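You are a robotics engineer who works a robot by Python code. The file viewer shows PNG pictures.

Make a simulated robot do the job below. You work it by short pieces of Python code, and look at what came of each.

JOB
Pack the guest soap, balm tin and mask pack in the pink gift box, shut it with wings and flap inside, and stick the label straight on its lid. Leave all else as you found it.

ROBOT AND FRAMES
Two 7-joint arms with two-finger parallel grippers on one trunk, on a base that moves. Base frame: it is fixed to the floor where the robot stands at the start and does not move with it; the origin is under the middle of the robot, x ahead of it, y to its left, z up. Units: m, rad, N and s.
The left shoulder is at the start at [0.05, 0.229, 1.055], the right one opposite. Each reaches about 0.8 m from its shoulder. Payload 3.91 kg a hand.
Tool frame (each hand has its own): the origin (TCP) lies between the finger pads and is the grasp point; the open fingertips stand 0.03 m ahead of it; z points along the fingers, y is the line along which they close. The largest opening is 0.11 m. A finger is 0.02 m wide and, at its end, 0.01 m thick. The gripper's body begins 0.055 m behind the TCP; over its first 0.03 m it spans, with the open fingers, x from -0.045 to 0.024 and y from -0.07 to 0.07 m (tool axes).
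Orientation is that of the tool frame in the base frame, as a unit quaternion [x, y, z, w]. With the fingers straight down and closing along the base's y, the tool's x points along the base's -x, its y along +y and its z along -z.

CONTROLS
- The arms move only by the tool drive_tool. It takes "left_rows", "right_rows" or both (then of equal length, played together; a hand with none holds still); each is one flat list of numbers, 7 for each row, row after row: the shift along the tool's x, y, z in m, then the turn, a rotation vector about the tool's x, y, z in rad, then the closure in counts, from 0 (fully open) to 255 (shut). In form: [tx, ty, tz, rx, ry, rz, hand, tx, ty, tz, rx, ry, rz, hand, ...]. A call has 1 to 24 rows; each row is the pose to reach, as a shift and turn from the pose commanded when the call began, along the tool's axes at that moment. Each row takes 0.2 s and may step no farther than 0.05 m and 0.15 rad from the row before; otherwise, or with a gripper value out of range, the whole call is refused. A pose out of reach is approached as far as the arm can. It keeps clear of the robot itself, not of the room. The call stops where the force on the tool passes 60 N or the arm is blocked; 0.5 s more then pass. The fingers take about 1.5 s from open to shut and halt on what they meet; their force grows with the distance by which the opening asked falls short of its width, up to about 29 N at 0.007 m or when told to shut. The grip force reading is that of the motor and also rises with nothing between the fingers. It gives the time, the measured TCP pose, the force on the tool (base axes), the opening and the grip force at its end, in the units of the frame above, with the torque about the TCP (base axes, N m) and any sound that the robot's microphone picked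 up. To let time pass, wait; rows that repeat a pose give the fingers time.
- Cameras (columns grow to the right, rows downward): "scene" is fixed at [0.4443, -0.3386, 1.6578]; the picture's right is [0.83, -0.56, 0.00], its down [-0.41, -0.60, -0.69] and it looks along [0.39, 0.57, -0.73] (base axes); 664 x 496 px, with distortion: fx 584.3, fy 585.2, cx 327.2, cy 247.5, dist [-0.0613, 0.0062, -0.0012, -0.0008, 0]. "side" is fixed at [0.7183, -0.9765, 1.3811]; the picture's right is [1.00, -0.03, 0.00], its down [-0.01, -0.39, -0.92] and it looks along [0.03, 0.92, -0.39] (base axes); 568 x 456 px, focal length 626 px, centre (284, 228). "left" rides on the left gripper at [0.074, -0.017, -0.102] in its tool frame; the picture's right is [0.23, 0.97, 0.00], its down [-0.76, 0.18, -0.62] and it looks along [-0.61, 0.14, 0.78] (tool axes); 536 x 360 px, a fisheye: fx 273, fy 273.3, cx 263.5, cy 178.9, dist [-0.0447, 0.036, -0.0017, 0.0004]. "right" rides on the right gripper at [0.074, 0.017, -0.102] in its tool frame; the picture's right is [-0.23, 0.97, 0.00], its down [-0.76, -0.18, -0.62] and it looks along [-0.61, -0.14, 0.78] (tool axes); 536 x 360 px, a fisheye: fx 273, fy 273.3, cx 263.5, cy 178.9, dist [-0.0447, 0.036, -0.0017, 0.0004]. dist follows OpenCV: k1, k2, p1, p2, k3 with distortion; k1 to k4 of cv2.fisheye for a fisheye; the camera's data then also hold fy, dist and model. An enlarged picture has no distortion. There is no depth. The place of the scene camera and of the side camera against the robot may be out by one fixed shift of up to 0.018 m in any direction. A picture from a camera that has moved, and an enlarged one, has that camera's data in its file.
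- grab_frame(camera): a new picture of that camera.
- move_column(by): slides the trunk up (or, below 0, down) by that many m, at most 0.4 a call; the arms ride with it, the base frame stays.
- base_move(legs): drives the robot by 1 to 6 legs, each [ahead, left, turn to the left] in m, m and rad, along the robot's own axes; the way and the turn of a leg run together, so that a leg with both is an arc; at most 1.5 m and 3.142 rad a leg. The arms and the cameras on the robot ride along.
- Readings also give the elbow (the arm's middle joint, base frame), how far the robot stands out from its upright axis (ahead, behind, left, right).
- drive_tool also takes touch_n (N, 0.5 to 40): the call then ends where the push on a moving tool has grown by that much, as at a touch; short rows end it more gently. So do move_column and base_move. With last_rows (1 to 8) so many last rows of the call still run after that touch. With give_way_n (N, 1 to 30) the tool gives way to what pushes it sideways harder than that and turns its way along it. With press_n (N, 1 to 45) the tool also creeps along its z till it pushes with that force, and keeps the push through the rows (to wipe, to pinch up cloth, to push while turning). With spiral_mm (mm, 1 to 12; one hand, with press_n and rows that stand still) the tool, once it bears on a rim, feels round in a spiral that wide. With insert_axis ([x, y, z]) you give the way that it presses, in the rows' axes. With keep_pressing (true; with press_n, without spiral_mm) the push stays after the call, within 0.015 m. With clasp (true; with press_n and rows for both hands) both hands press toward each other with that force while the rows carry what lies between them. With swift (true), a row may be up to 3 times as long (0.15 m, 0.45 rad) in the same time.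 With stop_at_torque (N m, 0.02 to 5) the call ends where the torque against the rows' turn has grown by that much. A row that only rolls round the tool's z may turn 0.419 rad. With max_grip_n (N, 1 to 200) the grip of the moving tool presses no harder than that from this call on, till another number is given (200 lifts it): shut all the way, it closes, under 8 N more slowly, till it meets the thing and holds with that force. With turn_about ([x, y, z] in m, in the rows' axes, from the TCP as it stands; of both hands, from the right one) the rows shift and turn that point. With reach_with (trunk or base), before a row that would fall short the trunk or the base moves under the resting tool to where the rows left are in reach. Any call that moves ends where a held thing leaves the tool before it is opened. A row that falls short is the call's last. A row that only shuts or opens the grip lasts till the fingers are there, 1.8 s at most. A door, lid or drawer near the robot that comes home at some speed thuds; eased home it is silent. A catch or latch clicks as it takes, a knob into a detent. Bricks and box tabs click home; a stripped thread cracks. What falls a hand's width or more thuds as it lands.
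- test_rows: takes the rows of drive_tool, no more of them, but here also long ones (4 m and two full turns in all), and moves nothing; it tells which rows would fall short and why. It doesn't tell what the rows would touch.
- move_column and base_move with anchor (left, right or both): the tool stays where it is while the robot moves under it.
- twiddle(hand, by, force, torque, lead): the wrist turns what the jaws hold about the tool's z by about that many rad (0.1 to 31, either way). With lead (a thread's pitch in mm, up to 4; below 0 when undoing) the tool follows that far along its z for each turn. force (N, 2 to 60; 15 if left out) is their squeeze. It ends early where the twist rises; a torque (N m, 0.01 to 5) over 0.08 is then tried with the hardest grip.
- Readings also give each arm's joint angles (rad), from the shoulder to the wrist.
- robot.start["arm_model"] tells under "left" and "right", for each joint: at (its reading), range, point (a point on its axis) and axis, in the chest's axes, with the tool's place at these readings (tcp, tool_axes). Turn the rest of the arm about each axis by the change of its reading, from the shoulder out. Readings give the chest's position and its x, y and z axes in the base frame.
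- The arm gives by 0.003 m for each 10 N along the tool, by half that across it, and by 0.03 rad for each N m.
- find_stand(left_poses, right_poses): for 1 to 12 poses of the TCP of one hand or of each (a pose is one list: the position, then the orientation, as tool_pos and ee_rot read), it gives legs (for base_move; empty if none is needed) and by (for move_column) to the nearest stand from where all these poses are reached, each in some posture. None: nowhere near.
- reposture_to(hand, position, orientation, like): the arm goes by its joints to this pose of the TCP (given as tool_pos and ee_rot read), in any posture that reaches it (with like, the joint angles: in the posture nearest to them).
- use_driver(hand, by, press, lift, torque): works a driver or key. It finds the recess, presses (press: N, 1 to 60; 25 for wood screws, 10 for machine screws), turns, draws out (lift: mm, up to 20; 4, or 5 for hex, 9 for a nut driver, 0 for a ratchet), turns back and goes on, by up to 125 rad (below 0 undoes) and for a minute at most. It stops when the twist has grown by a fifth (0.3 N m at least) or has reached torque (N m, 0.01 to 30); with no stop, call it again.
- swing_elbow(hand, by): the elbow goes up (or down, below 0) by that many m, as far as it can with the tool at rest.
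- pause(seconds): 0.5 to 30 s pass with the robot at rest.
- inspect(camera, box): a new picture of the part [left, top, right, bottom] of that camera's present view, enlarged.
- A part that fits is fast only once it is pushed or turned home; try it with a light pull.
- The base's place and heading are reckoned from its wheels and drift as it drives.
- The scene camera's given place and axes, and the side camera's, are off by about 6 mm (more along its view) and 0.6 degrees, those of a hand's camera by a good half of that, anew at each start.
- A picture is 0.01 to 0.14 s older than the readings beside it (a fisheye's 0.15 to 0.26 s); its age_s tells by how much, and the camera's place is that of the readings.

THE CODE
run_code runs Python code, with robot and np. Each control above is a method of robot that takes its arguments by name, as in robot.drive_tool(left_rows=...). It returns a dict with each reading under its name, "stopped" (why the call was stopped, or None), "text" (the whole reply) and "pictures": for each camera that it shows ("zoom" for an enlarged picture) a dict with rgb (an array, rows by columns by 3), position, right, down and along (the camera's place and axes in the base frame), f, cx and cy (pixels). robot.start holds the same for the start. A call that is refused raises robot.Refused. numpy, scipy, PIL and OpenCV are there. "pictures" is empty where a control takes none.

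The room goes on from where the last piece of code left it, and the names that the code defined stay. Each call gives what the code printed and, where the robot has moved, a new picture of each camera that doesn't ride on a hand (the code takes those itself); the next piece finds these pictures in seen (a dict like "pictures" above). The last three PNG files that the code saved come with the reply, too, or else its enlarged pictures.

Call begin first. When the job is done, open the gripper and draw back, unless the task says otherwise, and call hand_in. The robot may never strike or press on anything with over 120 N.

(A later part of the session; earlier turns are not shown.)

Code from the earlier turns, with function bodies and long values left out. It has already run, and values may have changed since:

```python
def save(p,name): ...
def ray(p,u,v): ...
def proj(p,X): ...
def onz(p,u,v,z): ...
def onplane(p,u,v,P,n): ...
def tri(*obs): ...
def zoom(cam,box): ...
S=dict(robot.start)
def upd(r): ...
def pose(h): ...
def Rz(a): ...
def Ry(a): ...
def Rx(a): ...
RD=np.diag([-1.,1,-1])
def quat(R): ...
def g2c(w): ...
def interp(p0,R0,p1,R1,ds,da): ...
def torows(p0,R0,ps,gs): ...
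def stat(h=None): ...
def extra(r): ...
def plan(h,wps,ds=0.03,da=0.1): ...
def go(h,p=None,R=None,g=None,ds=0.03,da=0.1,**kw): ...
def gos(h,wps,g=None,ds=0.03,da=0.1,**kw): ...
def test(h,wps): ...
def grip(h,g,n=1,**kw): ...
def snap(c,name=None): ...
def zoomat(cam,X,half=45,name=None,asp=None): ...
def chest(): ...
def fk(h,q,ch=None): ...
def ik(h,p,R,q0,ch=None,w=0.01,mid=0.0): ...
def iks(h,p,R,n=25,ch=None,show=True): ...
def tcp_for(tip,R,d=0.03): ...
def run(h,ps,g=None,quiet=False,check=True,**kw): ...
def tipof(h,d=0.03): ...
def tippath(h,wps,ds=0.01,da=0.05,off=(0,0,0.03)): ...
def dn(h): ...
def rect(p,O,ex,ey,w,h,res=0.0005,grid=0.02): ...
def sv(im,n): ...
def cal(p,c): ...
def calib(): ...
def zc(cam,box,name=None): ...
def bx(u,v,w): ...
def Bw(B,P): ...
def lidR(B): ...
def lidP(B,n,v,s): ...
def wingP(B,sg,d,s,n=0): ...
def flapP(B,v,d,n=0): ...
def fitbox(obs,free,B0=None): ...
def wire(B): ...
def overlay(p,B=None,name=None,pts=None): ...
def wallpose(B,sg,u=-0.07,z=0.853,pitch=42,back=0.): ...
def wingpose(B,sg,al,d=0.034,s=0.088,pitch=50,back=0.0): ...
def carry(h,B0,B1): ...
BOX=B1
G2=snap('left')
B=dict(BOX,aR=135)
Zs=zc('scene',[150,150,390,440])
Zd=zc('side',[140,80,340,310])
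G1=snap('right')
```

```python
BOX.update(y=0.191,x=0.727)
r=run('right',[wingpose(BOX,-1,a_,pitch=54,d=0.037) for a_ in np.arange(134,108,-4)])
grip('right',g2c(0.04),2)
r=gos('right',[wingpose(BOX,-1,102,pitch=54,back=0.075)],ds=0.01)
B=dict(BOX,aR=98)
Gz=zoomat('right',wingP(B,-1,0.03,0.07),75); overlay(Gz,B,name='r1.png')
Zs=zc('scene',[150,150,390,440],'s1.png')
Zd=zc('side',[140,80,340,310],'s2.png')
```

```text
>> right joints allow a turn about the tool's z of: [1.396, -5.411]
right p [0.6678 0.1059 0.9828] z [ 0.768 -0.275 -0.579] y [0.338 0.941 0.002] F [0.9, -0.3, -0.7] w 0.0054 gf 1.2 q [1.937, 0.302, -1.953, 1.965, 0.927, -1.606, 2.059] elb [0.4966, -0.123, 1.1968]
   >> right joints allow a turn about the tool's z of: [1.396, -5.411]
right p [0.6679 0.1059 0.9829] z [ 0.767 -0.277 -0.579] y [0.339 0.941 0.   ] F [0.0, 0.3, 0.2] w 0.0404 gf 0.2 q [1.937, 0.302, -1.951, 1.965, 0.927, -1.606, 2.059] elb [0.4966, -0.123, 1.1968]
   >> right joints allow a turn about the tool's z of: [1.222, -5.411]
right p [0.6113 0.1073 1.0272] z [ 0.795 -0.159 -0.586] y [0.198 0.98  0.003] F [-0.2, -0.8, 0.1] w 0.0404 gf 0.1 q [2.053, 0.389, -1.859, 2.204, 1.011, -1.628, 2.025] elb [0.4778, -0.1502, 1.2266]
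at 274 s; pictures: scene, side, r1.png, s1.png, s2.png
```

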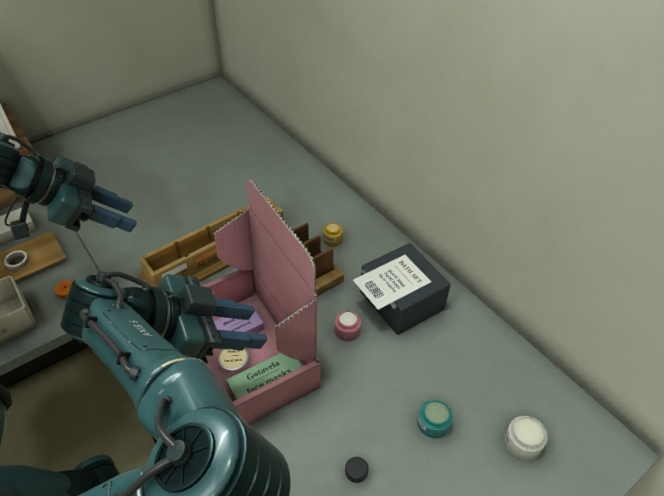

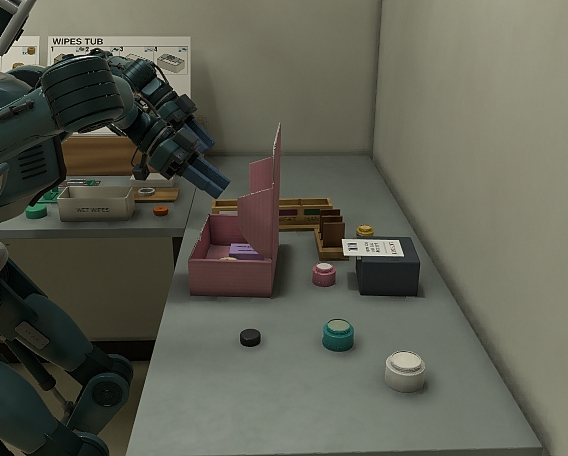

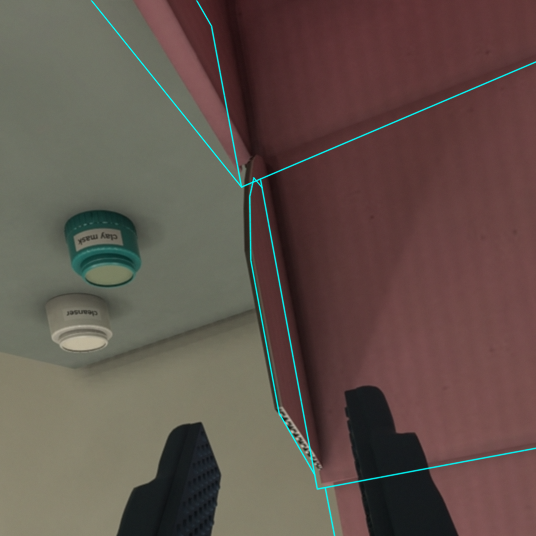

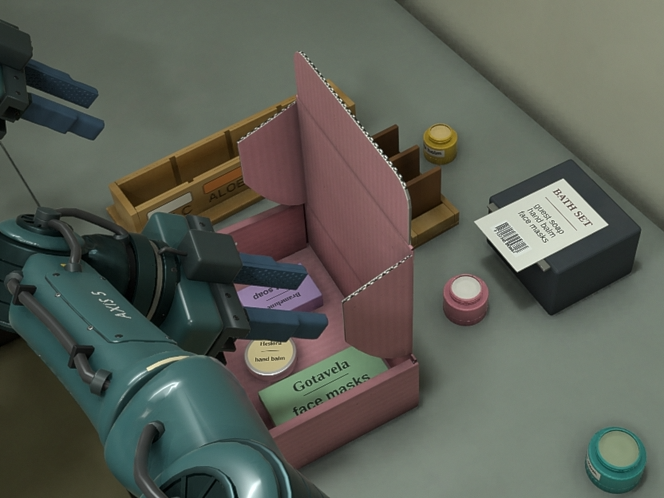

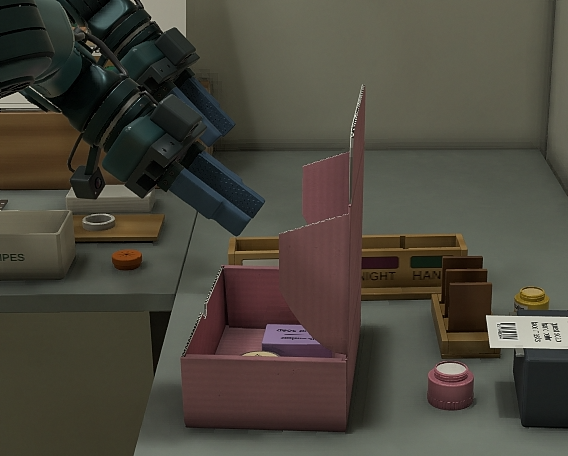

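```python
BOX=fitbox([(Zs,'BRt',418,361),(Zs,'BRb',418,403),(Zs,'Ltip',238,141),(Zs,'Rtip',343,302),(Zs,'Rroot',410,250),(Zs,'fL',299,52),
 (Zd,'FRt',181,358),(Zd,'FRb',186,427),(Zd,'BRb',347,431),(Zd,'BRt',346,360),(Zd,'FLt',222,267),(Zd,'Ltip',303,166),(Zd,'Rtip',280,233),(Zd,'fL',363,86),(Gz,'Rtip',280,409),(Gz,'Rroot',321,484)],['x','y','yaw','phi','aL','aR','be'],B)
overlay(Gz,name='r1.png');overlay(Zs,name='s1.png');overlay(Zd,name='s2.png');
```

```text
{'x': 0.7273, 'y': 0.1938, 'yaw': -4.0207, 'phi': -0.6858, 'aL': 89.3865, 'aR': 92.8474, 'be': -1.4627} res mm [[-0.7, 0.5], [-0.4, 1.6], [-0.9, 1.0], [-0.4, -0.5], [1.5, 0.4], [-0.3, -0.1], [2.2, -2.0], [1.4, -0.3], [-0.7, 0.3], [0.2, 0.2], [0.2, -2.6], [-0.8, -1.2], [-0.2, 0.0], [0.3, -1.0], [-0.2, 1.3], [-0.6, 1.9]]
at 274 s; pictures: r1.png, s1.png, s2.png
```

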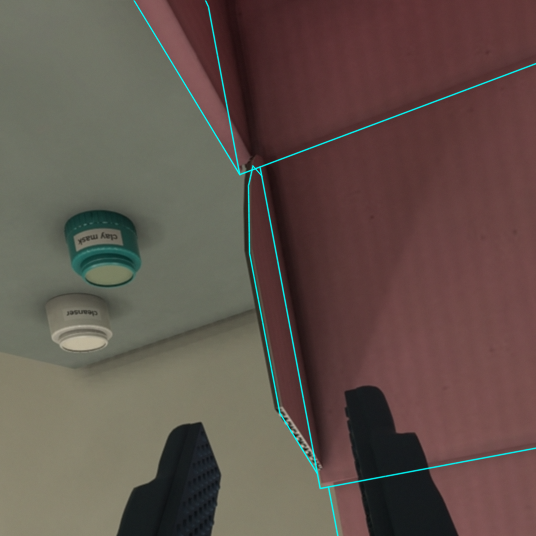

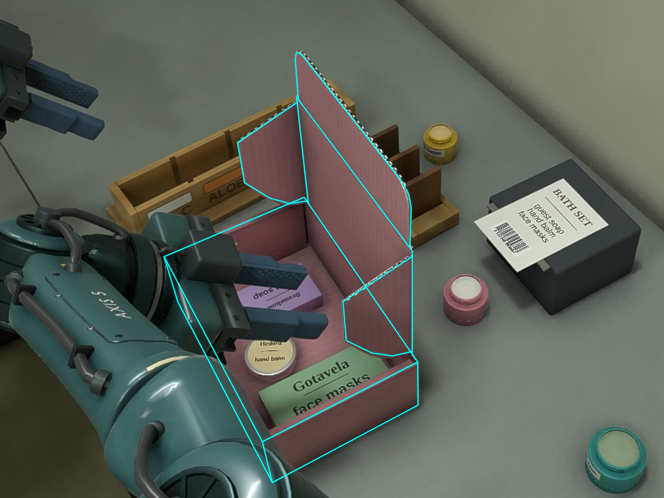

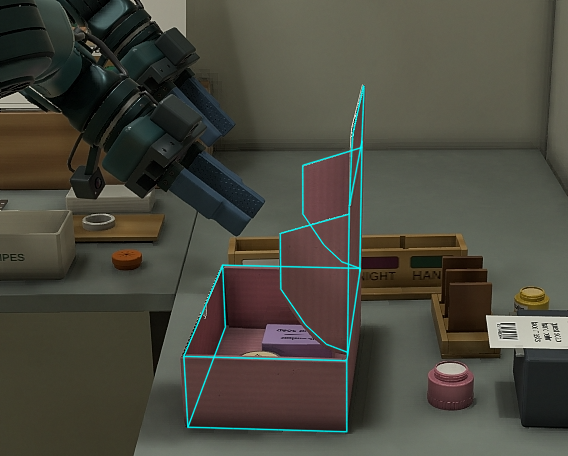

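```python
def flappose(B,be,v=-0.03,d=0.028,gam=30,back=0.):
    Bb=dict(B,be=be); tip=flapP(Bb,v,d)
    R=Rz(B['yaw'])@lidR(B)@Ry(-be)@Rz(90)@Ry(-gam)@RD
    return tip-R[:,2]*(0.03+back),R
go('right',[0.58,0.03,1.10],Rz(20)@Ry(-45)@RD)
r=gos('left',[wallpose(BOX,1,u=-0.078,back=0.08)],g=g2c(0.036),ds=0.02)
r=go('left',*wallpose(BOX,1,u=-0.078),ds=0.008,touch_n=3)
grip('left',255,2,max_grip_n=22)
B1=dict(BOX,x=0.729,y=0.187,yaw=0.0)
r=go('left',*carry('left',BOX,B1),ds=0.003,da=0.015)
BOX=B1
w=[([0.66,0.07,1.16],Rz(60)@Ry(-35)@RD),flappose(BOX,0,back=0.055)]
t=test('right',w+[flappose(BOX,b_) for b_ in range(0,111,10)])
if 'every' in t['text']: r=gos('right',w,g=g2c(0.036),ds=0.025)
G1=snap('right'); overlay(G1,name='r1.png')
Zs=zc('scene',[150,150,390,440]); overlay(Zs,name='s1.png')
Zd=zc('side',[160,60,360,310]); overlay(Zd,name='s2.png');
```

```text
>> right joints allow a turn about the tool's z of: [1.92, -4.014]
right p [0.5801 0.0303 1.0981] z [ 0.665  0.241 -0.707] y [-0.341  0.94  -0.001] F [0.3, -0.2, 0.5] w 0.0404 gf 0.1 q [2.213, 1.005, -1.707, 2.325, 1.428, -1.21, 1.072] elb [0.3645, -0.3016, 1.2025]
   >> left joints allow a turn about the tool's z of: [5.061, -2.443]
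left p [0.5832 0.3166 0.9342] z [ 0.666 -0.046 -0.745] y [ 0.067  0.998 -0.002] F [0.2, 0.4, -0.3] w 0.0363 gf 0.1 q [1.84, 0.792, -1.932, 2.4, 0.824, -1.339, 1.691] elb [0.4382, 0.6158, 1.1515]
   >> left joints allow a turn about the tool's z of: [5.061, -2.793]
left p [0.6368 0.315  0.876 ] z [ 0.667 -0.052 -0.743] y [ 0.077  0.997 -0.   ] F [0.4, -0.7, 0.0] w 0.0363 gf 0.0 q [1.682, 0.735, -1.983, 2.176, 0.667, -1.194, 1.644] elb [0.4543, 0.6049, 1.1127]
   >> left joints allow a turn about the tool's z of: [5.061, -2.793]
left p [0.6366 0.3149 0.8759] z [ 0.666 -0.049 -0.745] y [0.075 0.997 0.001] F [0.7, 0.1, 0.2] w 0.009 gf 19.9 q [1.682, 0.735, -1.983, 2.176, 0.665, -1.199, 1.648] elb [0.4575, 0.6023, 1.1154]
   >> left joints allow a turn about the tool's z of: [5.236, -2.618]
left p [0.6305 0.3001 0.8751] z [ 0.668 -0.005 -0.744] y [0.008 1.    0.001] F [-0.5, 1.3, -0.4] w 0.009 gf 19.9 q [1.684, 0.656, -1.977, 2.176, 0.682, -1.292, 1.752] elb [0.4693, 0.5841, 1.1136]
every row is in reach
   >> right joints allow a turn about the tool's z of: [4.014, -2.094]
right p [0.7323 0.1143 1.1284] z [-0.016  0.496 -0.868] y [-1.    -0.007  0.014] F [-0.3, 0.3, 0.1] w 0.0355 gf 0.0 q [1.895, 0.342, -1.485, 0.948, 2.133, -1.583, -0.855] elb [0.4984, -0.133, 1.1943]
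at 288 s; pictures: scene, side, r1.png, s1.png, s2.png
```

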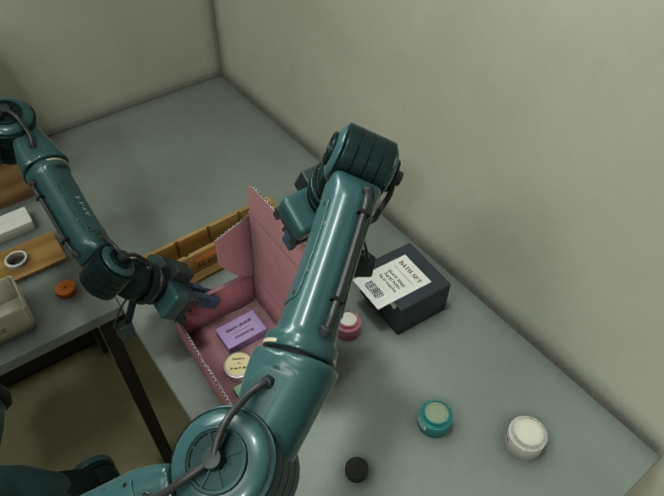

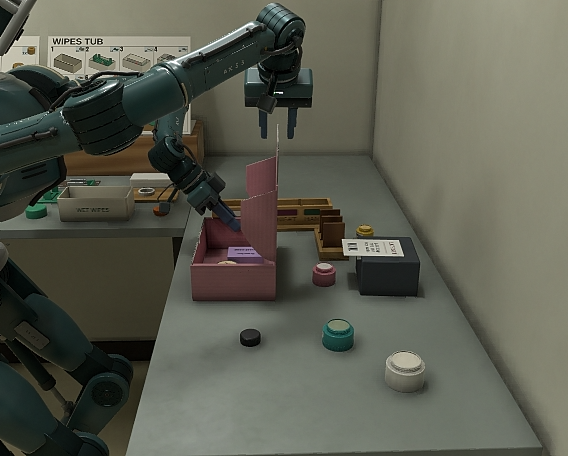

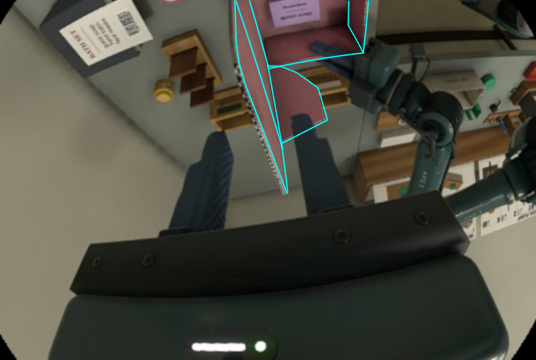

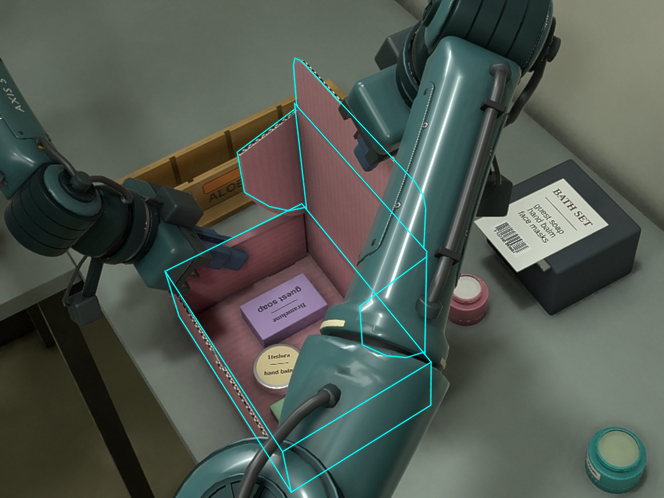

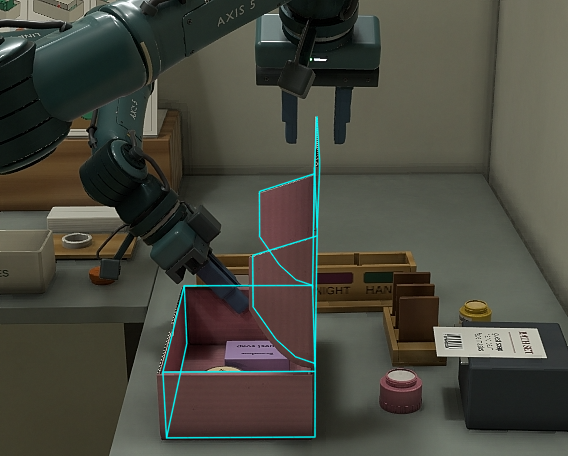

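```python
BOX.update(be=0,phi=-0.7)
r=gos('right',[flappose(BOX,0)],ds=0.008)
grip('right',g2c(0.0055),2,max_grip_n=15)
r=run('right',[flappose(BOX,b_) for b_ in np.arange(3,61,3)],touch_n=10)
print(S['right_moment'],S['left_moment'],S['left_ft_force'])
Zd=zc('side',[160,60,360,310]); overlay(Zd,dict(BOX,be=57),name='s1.png');
if not r['stopped']:
    r=run('right',[flappose(BOX,b_) for b_ in np.arange(63,106,3)],touch_n=10)
    print(S['right_moment'],S['left_moment'],S['left_ft_force'])
    Zd=zc('side',[160,60,360,310]); overlay(Zd,dict(BOX,be=102),name='s2.png');
G1=snap('right','r1.png')
```

```text
>> right joints allow a turn about the tool's z of: [4.014, -2.269]
right p [0.7304 0.1423 1.0803] z [-0.003  0.502 -0.865] y [-1.     0.007  0.008] F [-0.5, -0.5, 0.3] w 0.0355 gf 0.0 q [1.826, 0.342, -1.525, 1.056, 2.107, -1.443, -0.805] elb [0.4991, -0.1331, 1.1738]
   >> right joints allow a turn about the tool's z of: [4.014, -2.269]
right p [0.7306 0.1424 1.0802] z [-0.003  0.502 -0.865] y [-1.     0.007  0.008] F [0.7, 0.2, -0.5] w 0.0053 gf 0.6 q [1.826, 0.342, -1.524, 1.056, 2.105, -1.443, -0.805] elb [0.4991, -0.1331, 1.1738]
   >> right joints allow a turn about the tool's z of: [4.538, -4.014]
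right p [0.6826 0.1422 1.0564] z [ 0.74   0.506 -0.444] y [-0.513 -0.004 -0.859] F [-0.8, 0.8, 3.5] w 0.0063 gf 3.5 q [1.833, 0.724, -1.714, 2.066, 0.782, -0.798, -0.101] elb [0.4518, -0.2409, 1.1562]
[-0.06, 0.15, -0.03] [-0.07, -0.02, 0.01] [0.4, -0.3, 0.0]
   >> right joints allow a turn about the tool's z of: [4.538, -4.014] | stopped in row 12 (right hand): the held thing left the tool; the commanded pose is now the measured one
STOPPED stopped in row 12 (right hand): the held thing left the tool; the commanded pose is now the measured one
right p [0.6774 0.1425 1.0268] z [ 0.866  0.499 -0.009] y [-0.008 -0.003 -1.   ] F [-1.1, -0.3, 3.4] w 0.0056 gf 1.2 q [1.482, 0.747, -1.695, 2.168, -0.232, -0.916, 0.136] elb [0.4559, -0.2455, 1.0687]
[-0.03, 0.05, -0.01] [-0.04, -0.03, -0.01] [-1.0, 0.1, -0.4]
at 299 s; pictures: scene, side, s1.png, s2.png, r1.png
```

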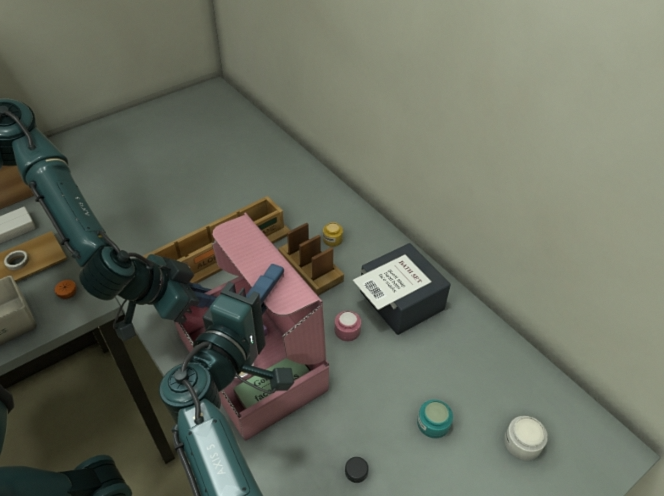

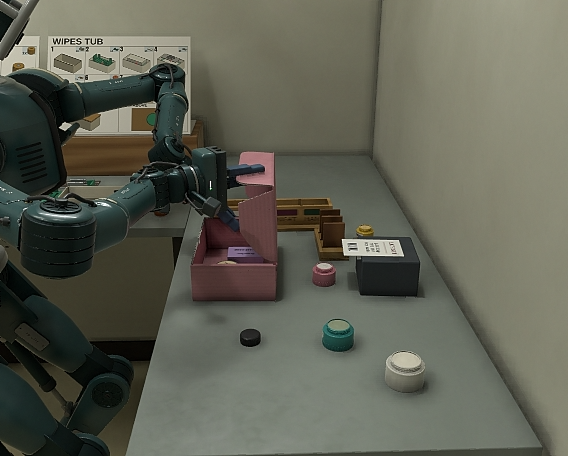

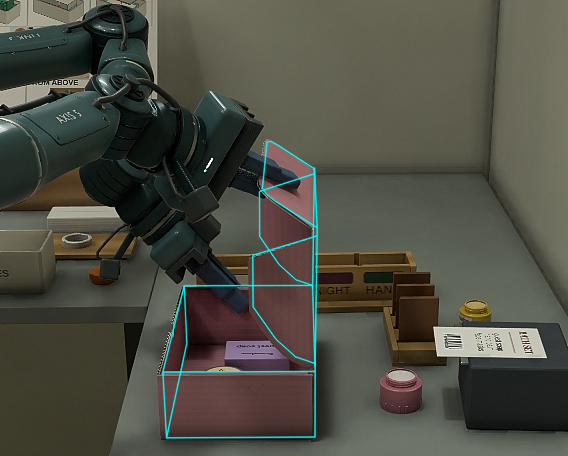

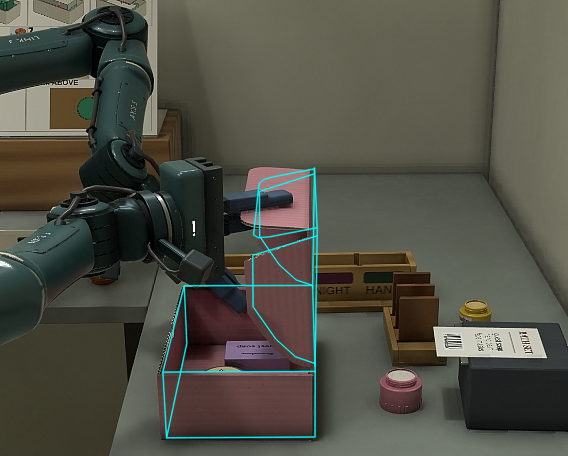

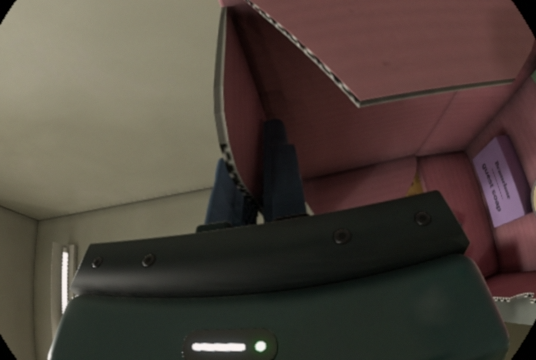

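```python
BOX.update(phi=0.3)
r=run('right',[flappose(BOX,b_) for b_ in np.arange(92,111,3)],touch_n=10)
print(S['right_moment'])
Zd=zc('side',[160,60,360,310]); overlay(Zd,dict(BOX,be=106),name='s1.png');
r=run('right',[flappose(BOX,b_) for b_ in np.arange(104,85,-4)])
grip('right',g2c(0.04),2)
r=gos('right',[flappose(BOX,82,back=0.07)],ds=0.01)
G1=snap('right','r1.png')
Zd=zc('side',[200,110,320,270]); overlay(Zd,dict(BOX,be=78),name='s2.png');
```

```text
>> right joints allow a turn about the tool's z of: [5.236, -3.84]
right p [0.6785 0.1412 1.0078] z [0.813 0.5   0.298] y [ 0.344  0.001 -0.939] F [-1.2, -0.3, 2.4] w 0.0056 gf 1.4 q [1.269, 0.716, -1.705, 2.04, -0.888, -0.949, 0.297] elb [0.4494, -0.2375, 1.0132]
[-0.06, 0.06, 0.04]
   >> right joints allow a turn about the tool's z of: [4.538, -4.014]
right p [0.6736 0.1423 1.0259] z [ 0.867  0.498 -0.026] y [-0.03   0.001 -1.   ] F [0.7, 0.0, 1.0] w 0.0052 gf 0.6 q [1.473, 0.747, -1.682, 2.183, -0.206, -0.929, 0.127] elb [0.4547, -0.2445, 1.063]
   >> right joints allow a turn about the tool's z of: [4.538, -4.014]
right p [0.6736 0.1424 1.026 ] z [ 0.867  0.498 -0.026] y [-0.03   0.001 -1.   ] F [1.2, 0.0, -0.1] w 0.0403 gf 0.3 q [1.475, 0.747, -1.682, 2.183, -0.206, -0.929, 0.127] elb [0.4547, -0.2445, 1.063]
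   >> right joints allow a turn about the tool's z of: [4.538, -3.84]
right p [0.6147 0.1066 1.0401] z [ 0.859  0.5   -0.109] y [-0.126  0.001 -0.992] F [0.3, 0.5, -0.2] w 0.0403 gf 0.0 q [1.541, 0.927, -1.665, 2.438, -0.01, -0.988, 0.068] elb [0.4154, -0.2854, 1.0815]
at 306 s; pictures: scene, side, s1.png, r1.png, s2.png
```

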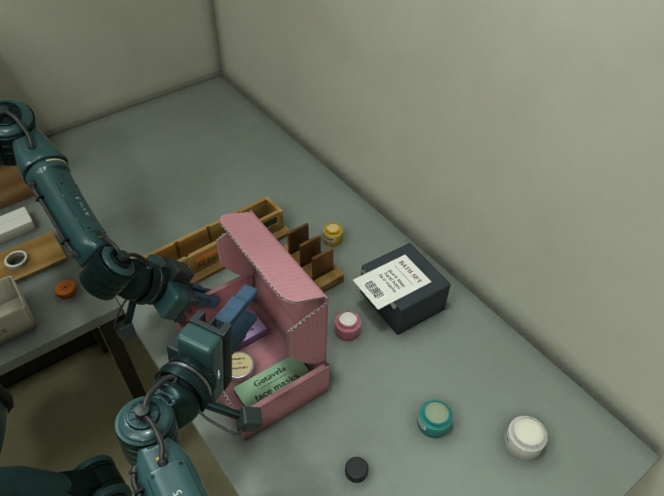

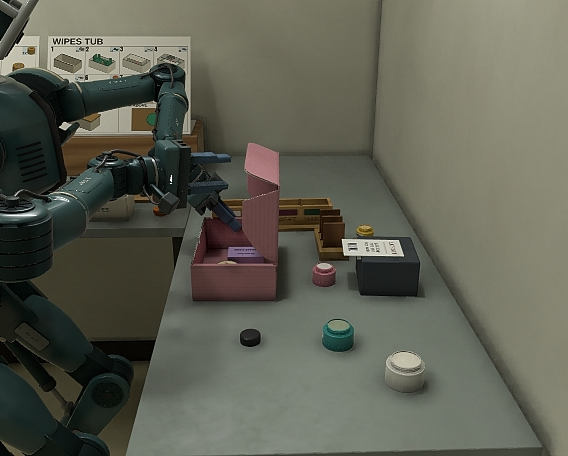

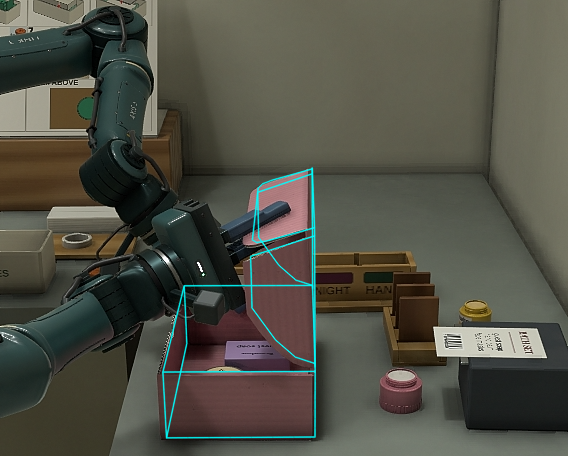

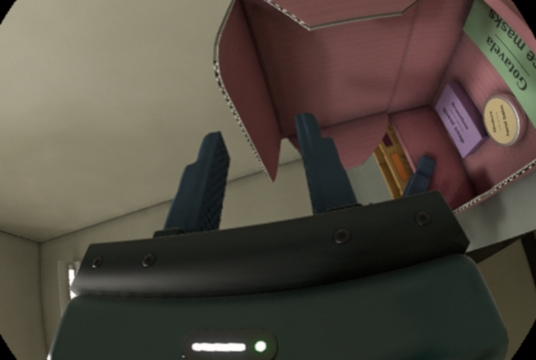

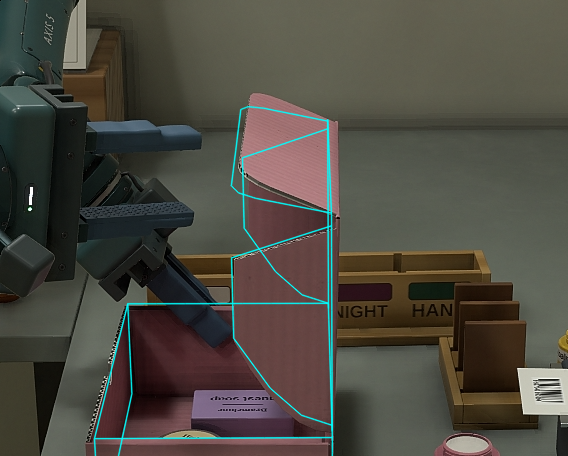

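```python
BOX=fitbox([(Zd,'Rroot',337,215),(Zd,'fR',240,166),(Zd,'fL',251,94),(Zd,'Rtip',234,259),(Zd,'Lroot',335,123)],['phi','be'],dict(BOX,be=70))
overlay(Zd,name='s1.png')
def pushpose(B,be,v=-0.02,d=0.047,gap=0.0,pitch=35,head=0):
    c=flapP(dict(B,be=be),v,d,-(0.0015+0.0085+gap)); R=Rz(B['yaw']+head)@Ry(-pitch)@RD
    return c-R[:,2]*0.022,R
w=[([0.60,0.10,1.11],Rz(10)@Ry(-55)@RD),pushpose(BOX,BOX['be'],gap=0.035)]
t=test('right',w+[pushpose(BOX,b_) for b_ in range(70,151,10)])
if 'every' in t['text']:
    r=gos('right',w,g=255,ds=0.02,da=0.12)
    r=gos('right',[pushpose(BOX,BOX['be'],gap=0.002)],ds=0.008)
Zd=zc('side',[200,110,320,270]); overlay(Zd,name='s2.png');
```

```text
{'x': 0.729, 'y': 0.187, 'yaw': 0.0, 'phi': -0.9114, 'aL': 89.3865, 'aR': 92.8474, 'be': 68.0055} res mm [[-0.6, -0.2], [1.7, 2.6], [0.1, -1.8], [0.7, -2.3], [-2.6, -2.9]]
every row is in reach
   >> right joints allow a turn about the tool's z of: [1.92, -4.189]
right p [0.6911 0.1653 1.1021] z [ 0.569 -0.003 -0.823] y [ 0.003  1.    -0.001] F [0.1, 0.9, -0.3] w 0.0 gf 0.0 q [1.74, 0.236, -1.232, 1.56, 1.134, -1.78, 1.208] elb [0.513, -0.1028, 1.1489]
   >> right joints allow a turn about the tool's z of: [1.92, -4.363]
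right p [0.683  0.1701 1.0756] z [ 0.572  0.001 -0.82 ] y [-0.004  1.    -0.001] F [-0.6, -0.3, -0.4] w 0.0 gf 0.1 q [1.686, 0.253, -1.253, 1.642, 1.1, -1.766, 1.262] elb [0.5166, -0.1098, 1.129]
at 312 s; pictures: scene, side, s1.png, s2.png
```

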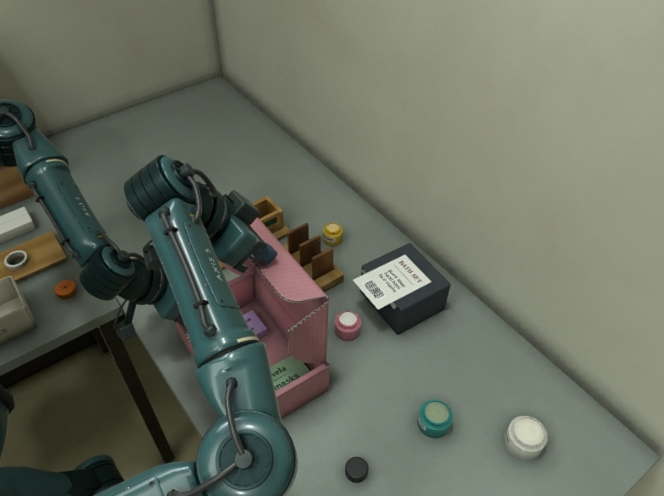

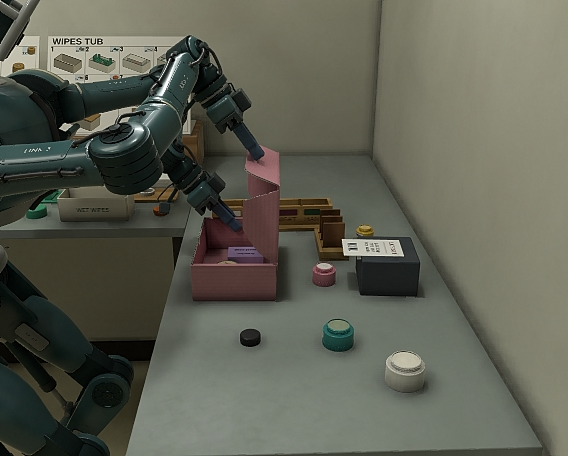

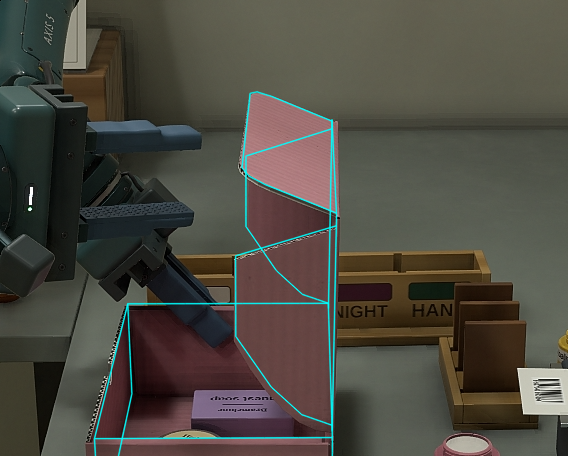

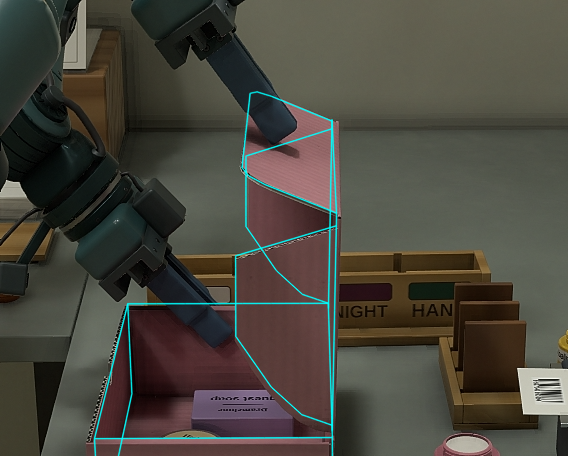

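```python
def pp(b_,gap=0.0): return pushpose(BOX,b_,d=0.047-0.0085*0.6*np.radians(b_-68),pitch=35+0.4*(b_-68),gap=gap)
r=run('right',[pp(b_) for b_ in np.arange(68,121,4)],touch_n=6)
Zd=zc('side',[200,110,320,270]); overlay(Zd,dict(BOX,be=120),name='s2.png');
G1=snap('right','r1.png'); G2=snap('left','l1.png')
```

```text
>> right joints allow a turn about the tool's z of: [2.618, -5.236] | stopped in row 14 (right hand): the force on the tool changed by as much as was asked; the commanded pose now lies on the row's line, as far along as the tool got
STOPPED stopped in row 14 (right hand): the force on the tool changed by as much as was asked; the commanded pose now lies on the row's line, as far along as the tool got
right p [0.6689 0.1664 1.0346] z [ 0.817  0.003 -0.577] y [-0.003  1.     0.001] F [-0.5, 0.2, 4.2] w 0.0 gf 0.0 q [1.613, 0.335, -1.431, 1.957, 0.703, -1.693, 1.501] elb [0.5111, -0.1326, 1.1057]
at 315 s; pictures: scene, side, s2.png, r1.png, l1.png
```

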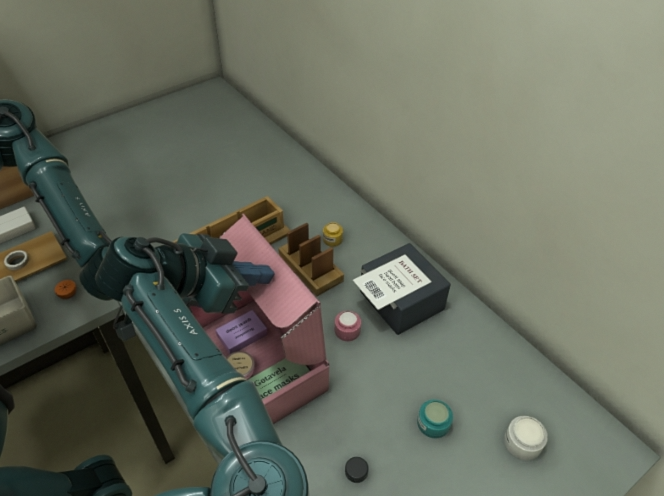

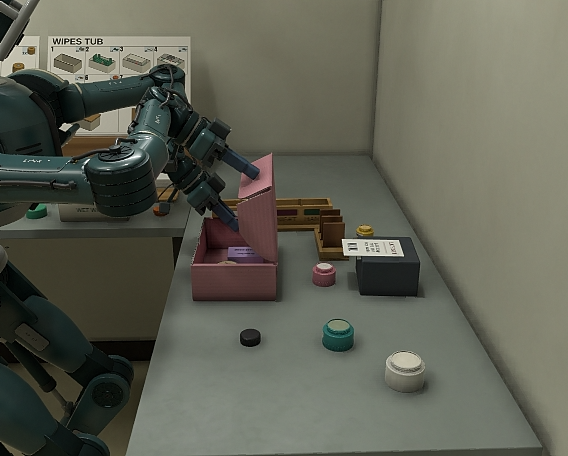

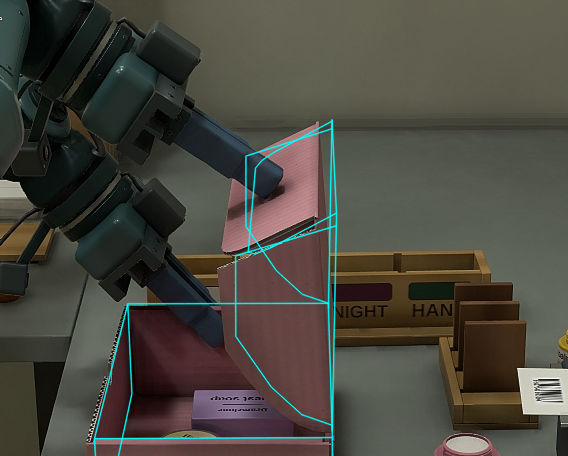

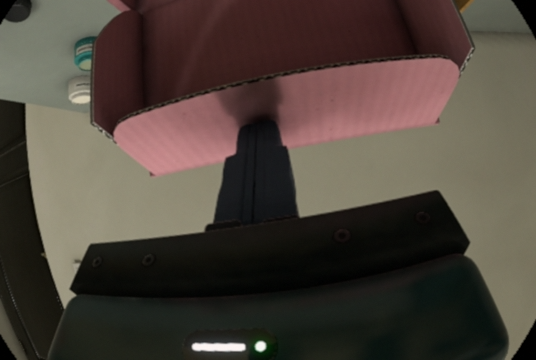

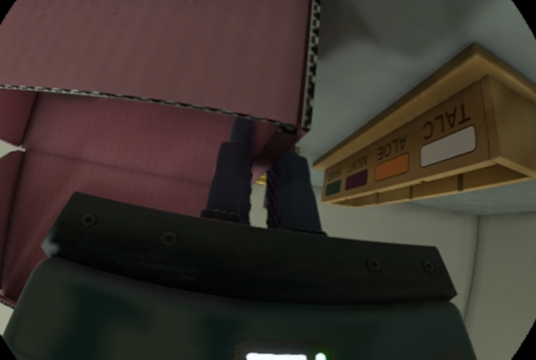

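```python
a1=zoom('right',[60,60,200,200]); save(a1,'r1.png')
a2=zoom('right',[380,0,520,140]); save(a2,'r2.png')
a3=zc('scene',[260,270,345,355],'s1.png')
```

```text
at 315 s; pictures: r1.png, r2.png, s1.png
```

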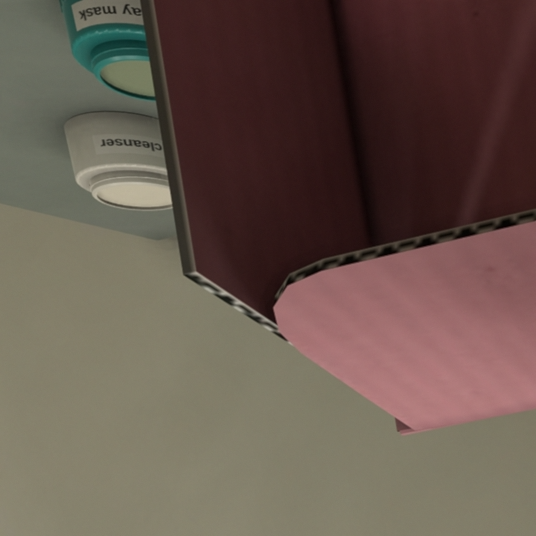

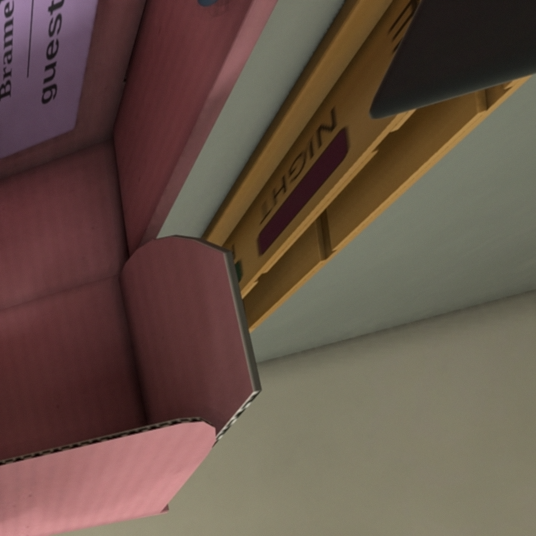

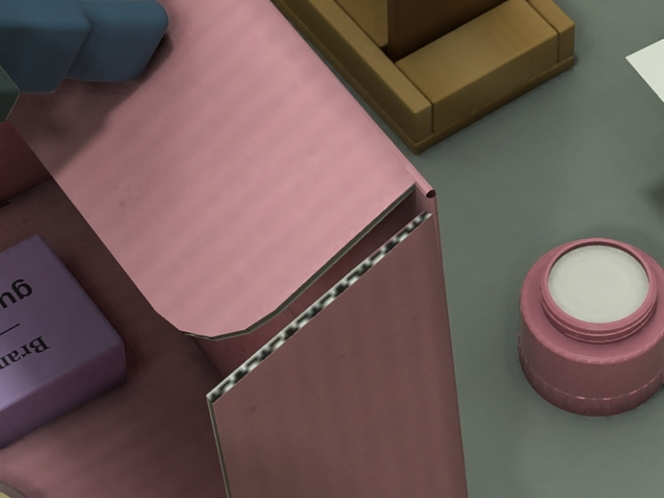

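```python
r=run('right',[pp(b_) for b_ in np.arange(112,71,-5)]+[pp(70,0.012),pp(70,0.03)])
Zd=zc('side',[200,110,320,270]); overlay(Zd,dict(BOX,be=74),name='s2.png');
G1=snap('right','r1.png')
```

```text
>> right joints allow a turn about the tool's z of: [1.92, -4.189]
right p [0.6905 0.1676 1.0959] z [ 0.572 -0.008 -0.82 ] y [ 0.008  1.    -0.004] F [0.2, 0.5, 0.1] w 0.0 gf 0.1 q [1.717, 0.234, -1.225, 1.581, 1.108, -1.789, 1.222] elb [0.5157, -0.1021, 1.1387]
at 318 s; pictures: scene, side, s2.png, r1.png
```

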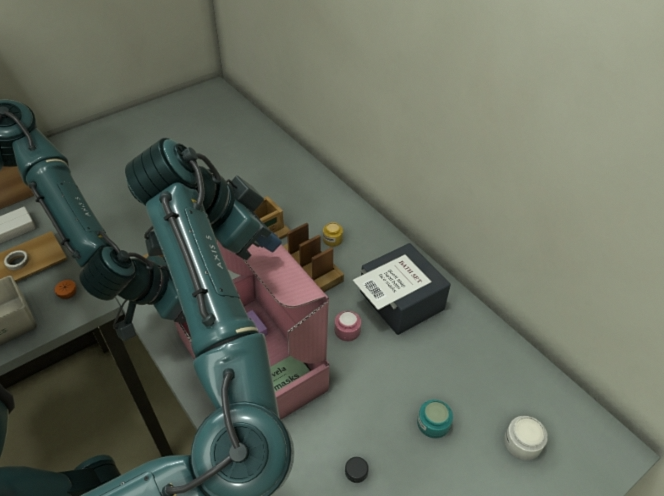

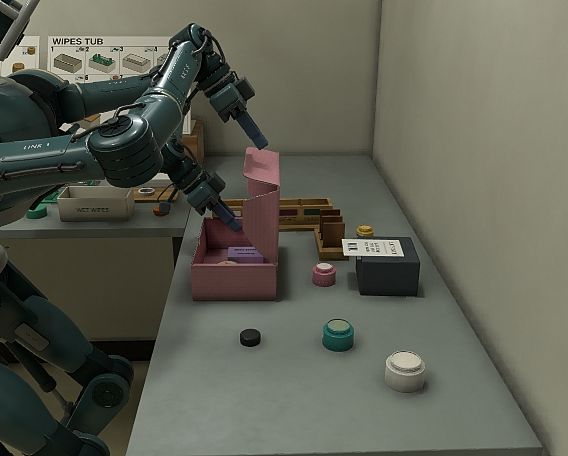

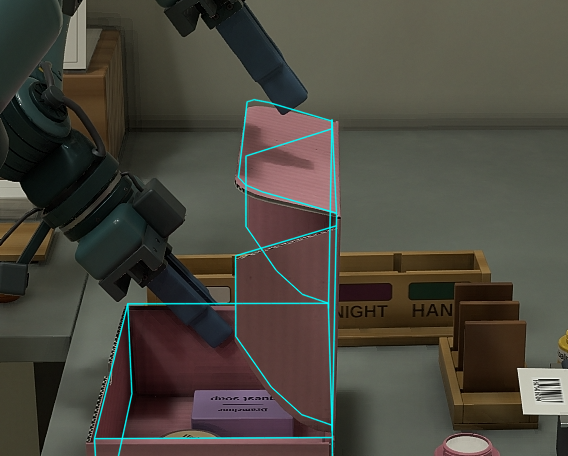

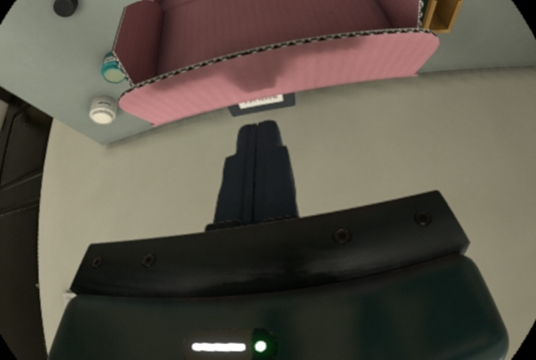

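```python
BOX.update(be=77)
w=[([0.62,0.12,1.10],Rz(10)@Ry(-55)@RD),flappose(BOX,77,back=0.06)]
r=gos('right',w,g=g2c(0.036),ds=0.02,da=0.12)
grip('right',g2c(0.036))
r=gos('right',[flappose(BOX,77,d=0.03)],ds=0.008,touch_n=3)
Zd=zc('side',[200,110,320,270]); overlay(Zd,name='s1.png')
if not r['stopped']:
    grip('right',g2c(0.005),2,max_grip_n=15)
    r=run('right',[flappose(BOX,b_,d=0.03) for b_ in np.arange(74,25,-4)],touch_n=10)
    print(S['right_moment'])
    Zd=zc('side',[200,110,320,270]); overlay(Zd,dict(BOX,be=30),name='s2.png')
```

```text
>> right joints allow a turn about the tool's z of: [4.538, -4.014]
right p [0.6305 0.1109 1.0501] z [ 0.837  0.509 -0.201] y [-0.232 -0.004 -0.973] F [-0.1, 0.5, 0.1] w 0.0361 gf 0.0 q [1.765, 0.901, -1.768, 2.377, 0.216, -0.911, 0.11] elb [0.4191, -0.2805, 1.1219]
   >> right joints allow a turn about the tool's z of: [4.538, -4.014]
right p [0.6306 0.1109 1.0501] z [ 0.84   0.505 -0.2  ] y [-0.232  0.    -0.973] F [-0.5, 0.5, -0.2] w 0.0361 gf 0.0 q [1.765, 0.901, -1.768, 2.377, 0.218, -0.911, 0.112] elb [0.4191, -0.2805, 1.1219]
   >> right joints allow a turn about the tool's z of: [4.538, -4.014]
right p [0.6754 0.1427 1.0403] z [ 0.84   0.502 -0.206] y [-0.241  0.006 -0.97 ] F [-0.1, 0.9, 0.3] w 0.0361 gf 0.1 q [1.742, 0.742, -1.775, 2.185, 0.206, -0.878, 0.145] elb [0.4538, -0.2429, 1.1234]
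   >> right joints allow a turn about the tool's z of: [4.538, -4.014]
right p [0.6754 0.1428 1.0402] z [ 0.84   0.502 -0.206] y [-0.241  0.006 -0.97 ] F [-0.3, 0.8, 0.0] w 0.006 gf 0.1 q [1.742, 0.742, -1.775, 2.185, 0.206, -0.878, 0.145] elb [0.4538, -0.2429, 1.1234]
   >> right joints allow a turn about the tool's z of: [4.189, -2.269]
right p [0.7068 0.1412 1.0807] z [ 0.379  0.497 -0.781] y [-0.901  0.004 -0.434] F [1.3, -2.0, 4.1] w 0.0071 gf 6.2 q [2.025, 0.557, -1.745, 1.587, 1.887, -0.965, -0.661] elb [0.4631, -0.1966, 1.2037]
[0.02, -0.24, -0.03]
at 330 s; pictures: scene, side, s1.png, s2.png
```

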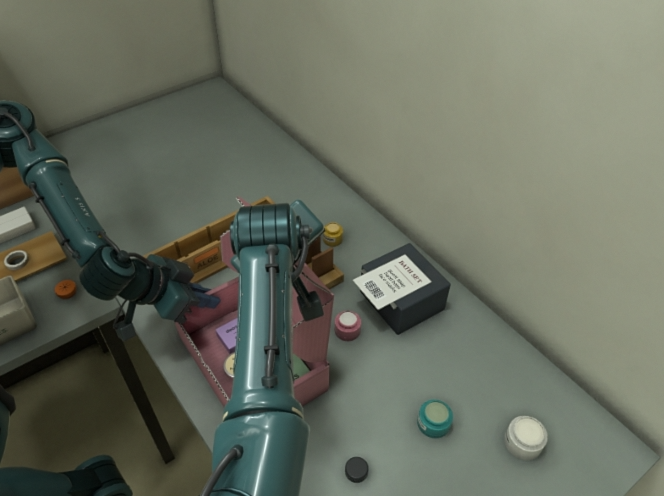

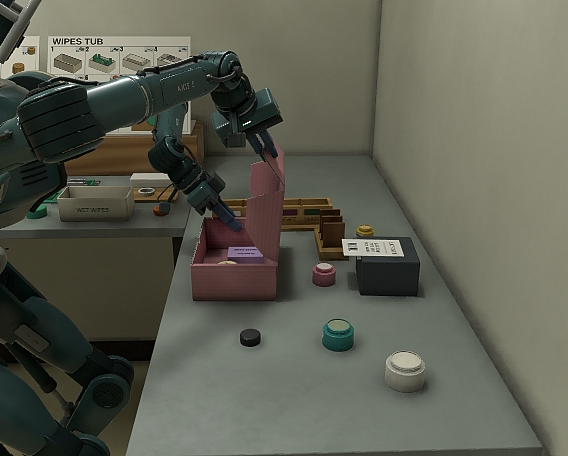

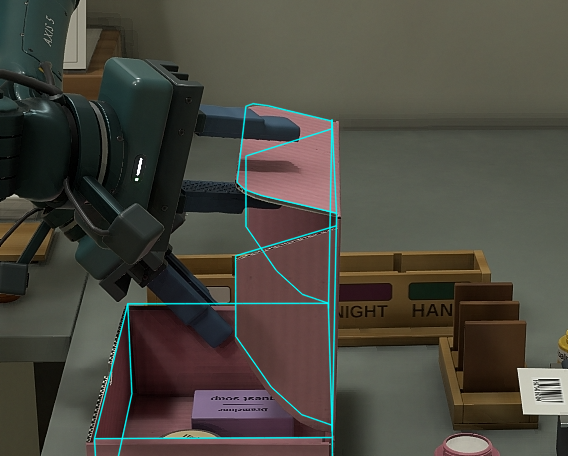

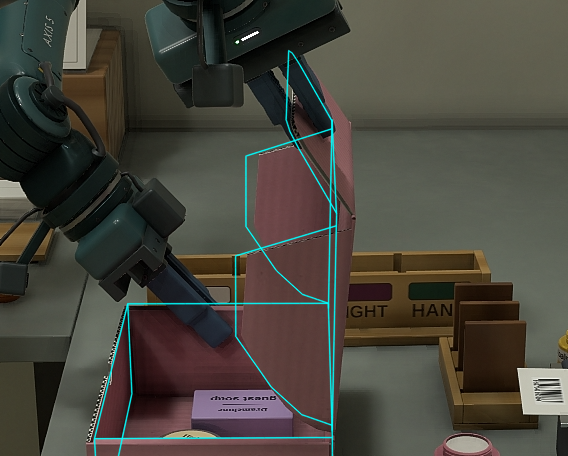

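```python
r=run('right',[flappose(BOX,b_,d=0.032) for b_ in np.arange(23,15,-3)],touch_n=10)
print(S['right_moment'])
r=run('right',[flappose(BOX,b_,d=0.032) for b_ in np.arange(21,56,4)])
grip('right',g2c(0.036),2)
r=gos('right',[flappose(BOX,57,back=0.06)],ds=0.01)
Zd=zc('side',[200,110,320,270]); overlay(Zd,dict(BOX,be=60),name='s2.png')
Zs=zc('scene',[150,150,390,440]); overlay(Zs,dict(BOX,be=60),name='s1.png');
```

```text
>> right joints allow a turn about the tool's z of: [4.189, -2.269] | stopped in row 3 (right hand): the held thing left the tool; the commanded pose is now the measured one
STOPPED stopped in row 3 (right hand): the held thing left the tool; the commanded pose is now the measured one
right p [0.7139 0.1412 1.0829] z [ 0.304  0.505 -0.808] y [-0.937  0.007 -0.349] F [0.5, 0.2, -2.0] w 0.0057 gf 1.4 q [1.991, 0.52, -1.702, 1.475, 1.981, -1.058, -0.723] elb [0.4691, -0.1838, 1.1961]
[0.07, -0.05, -0.01]
   >> right joints allow a turn about the tool's z of: [4.363, -3.84]
right p [0.6858 0.1409 1.0622] z [ 0.682  0.498 -0.535] y [-0.617  0.001 -0.787] F [-0.3, -0.4, -0.4] w 0.0056 gf 0.2 q [2.063, 0.675, -1.878, 1.991, 1.091, -0.705, -0.147] elb [0.4396, -0.2263, 1.1971]
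   >> right joints allow a turn about the tool's z of: [4.363, -3.84]
right p [0.6862 0.1409 1.0625] z [ 0.68   0.501 -0.535] y [-0.617 -0.003 -0.787] F [-0.7, 0.4, -0.2] w 0.0357 gf 0.1 q [2.063, 0.677, -1.876, 1.99, 1.098, -0.698, -0.159] elb [0.4396, -0.2263, 1.1971]
   >> right joints allow a turn about the tool's z of: [4.363, -3.665]
right p [0.6417 0.1131 1.0851] z [ 0.716  0.503 -0.484] y [-0.559 -0.002 -0.829] F [0.1, 0.3, -0.6] w 0.0357 gf 0.1 q [2.142, 0.827, -1.866, 2.19, 1.035, -0.754, -0.106] elb [0.4052, -0.2642, 1.1985]
at 336 s; pictures: scene, side, s2.png, s1.png
```

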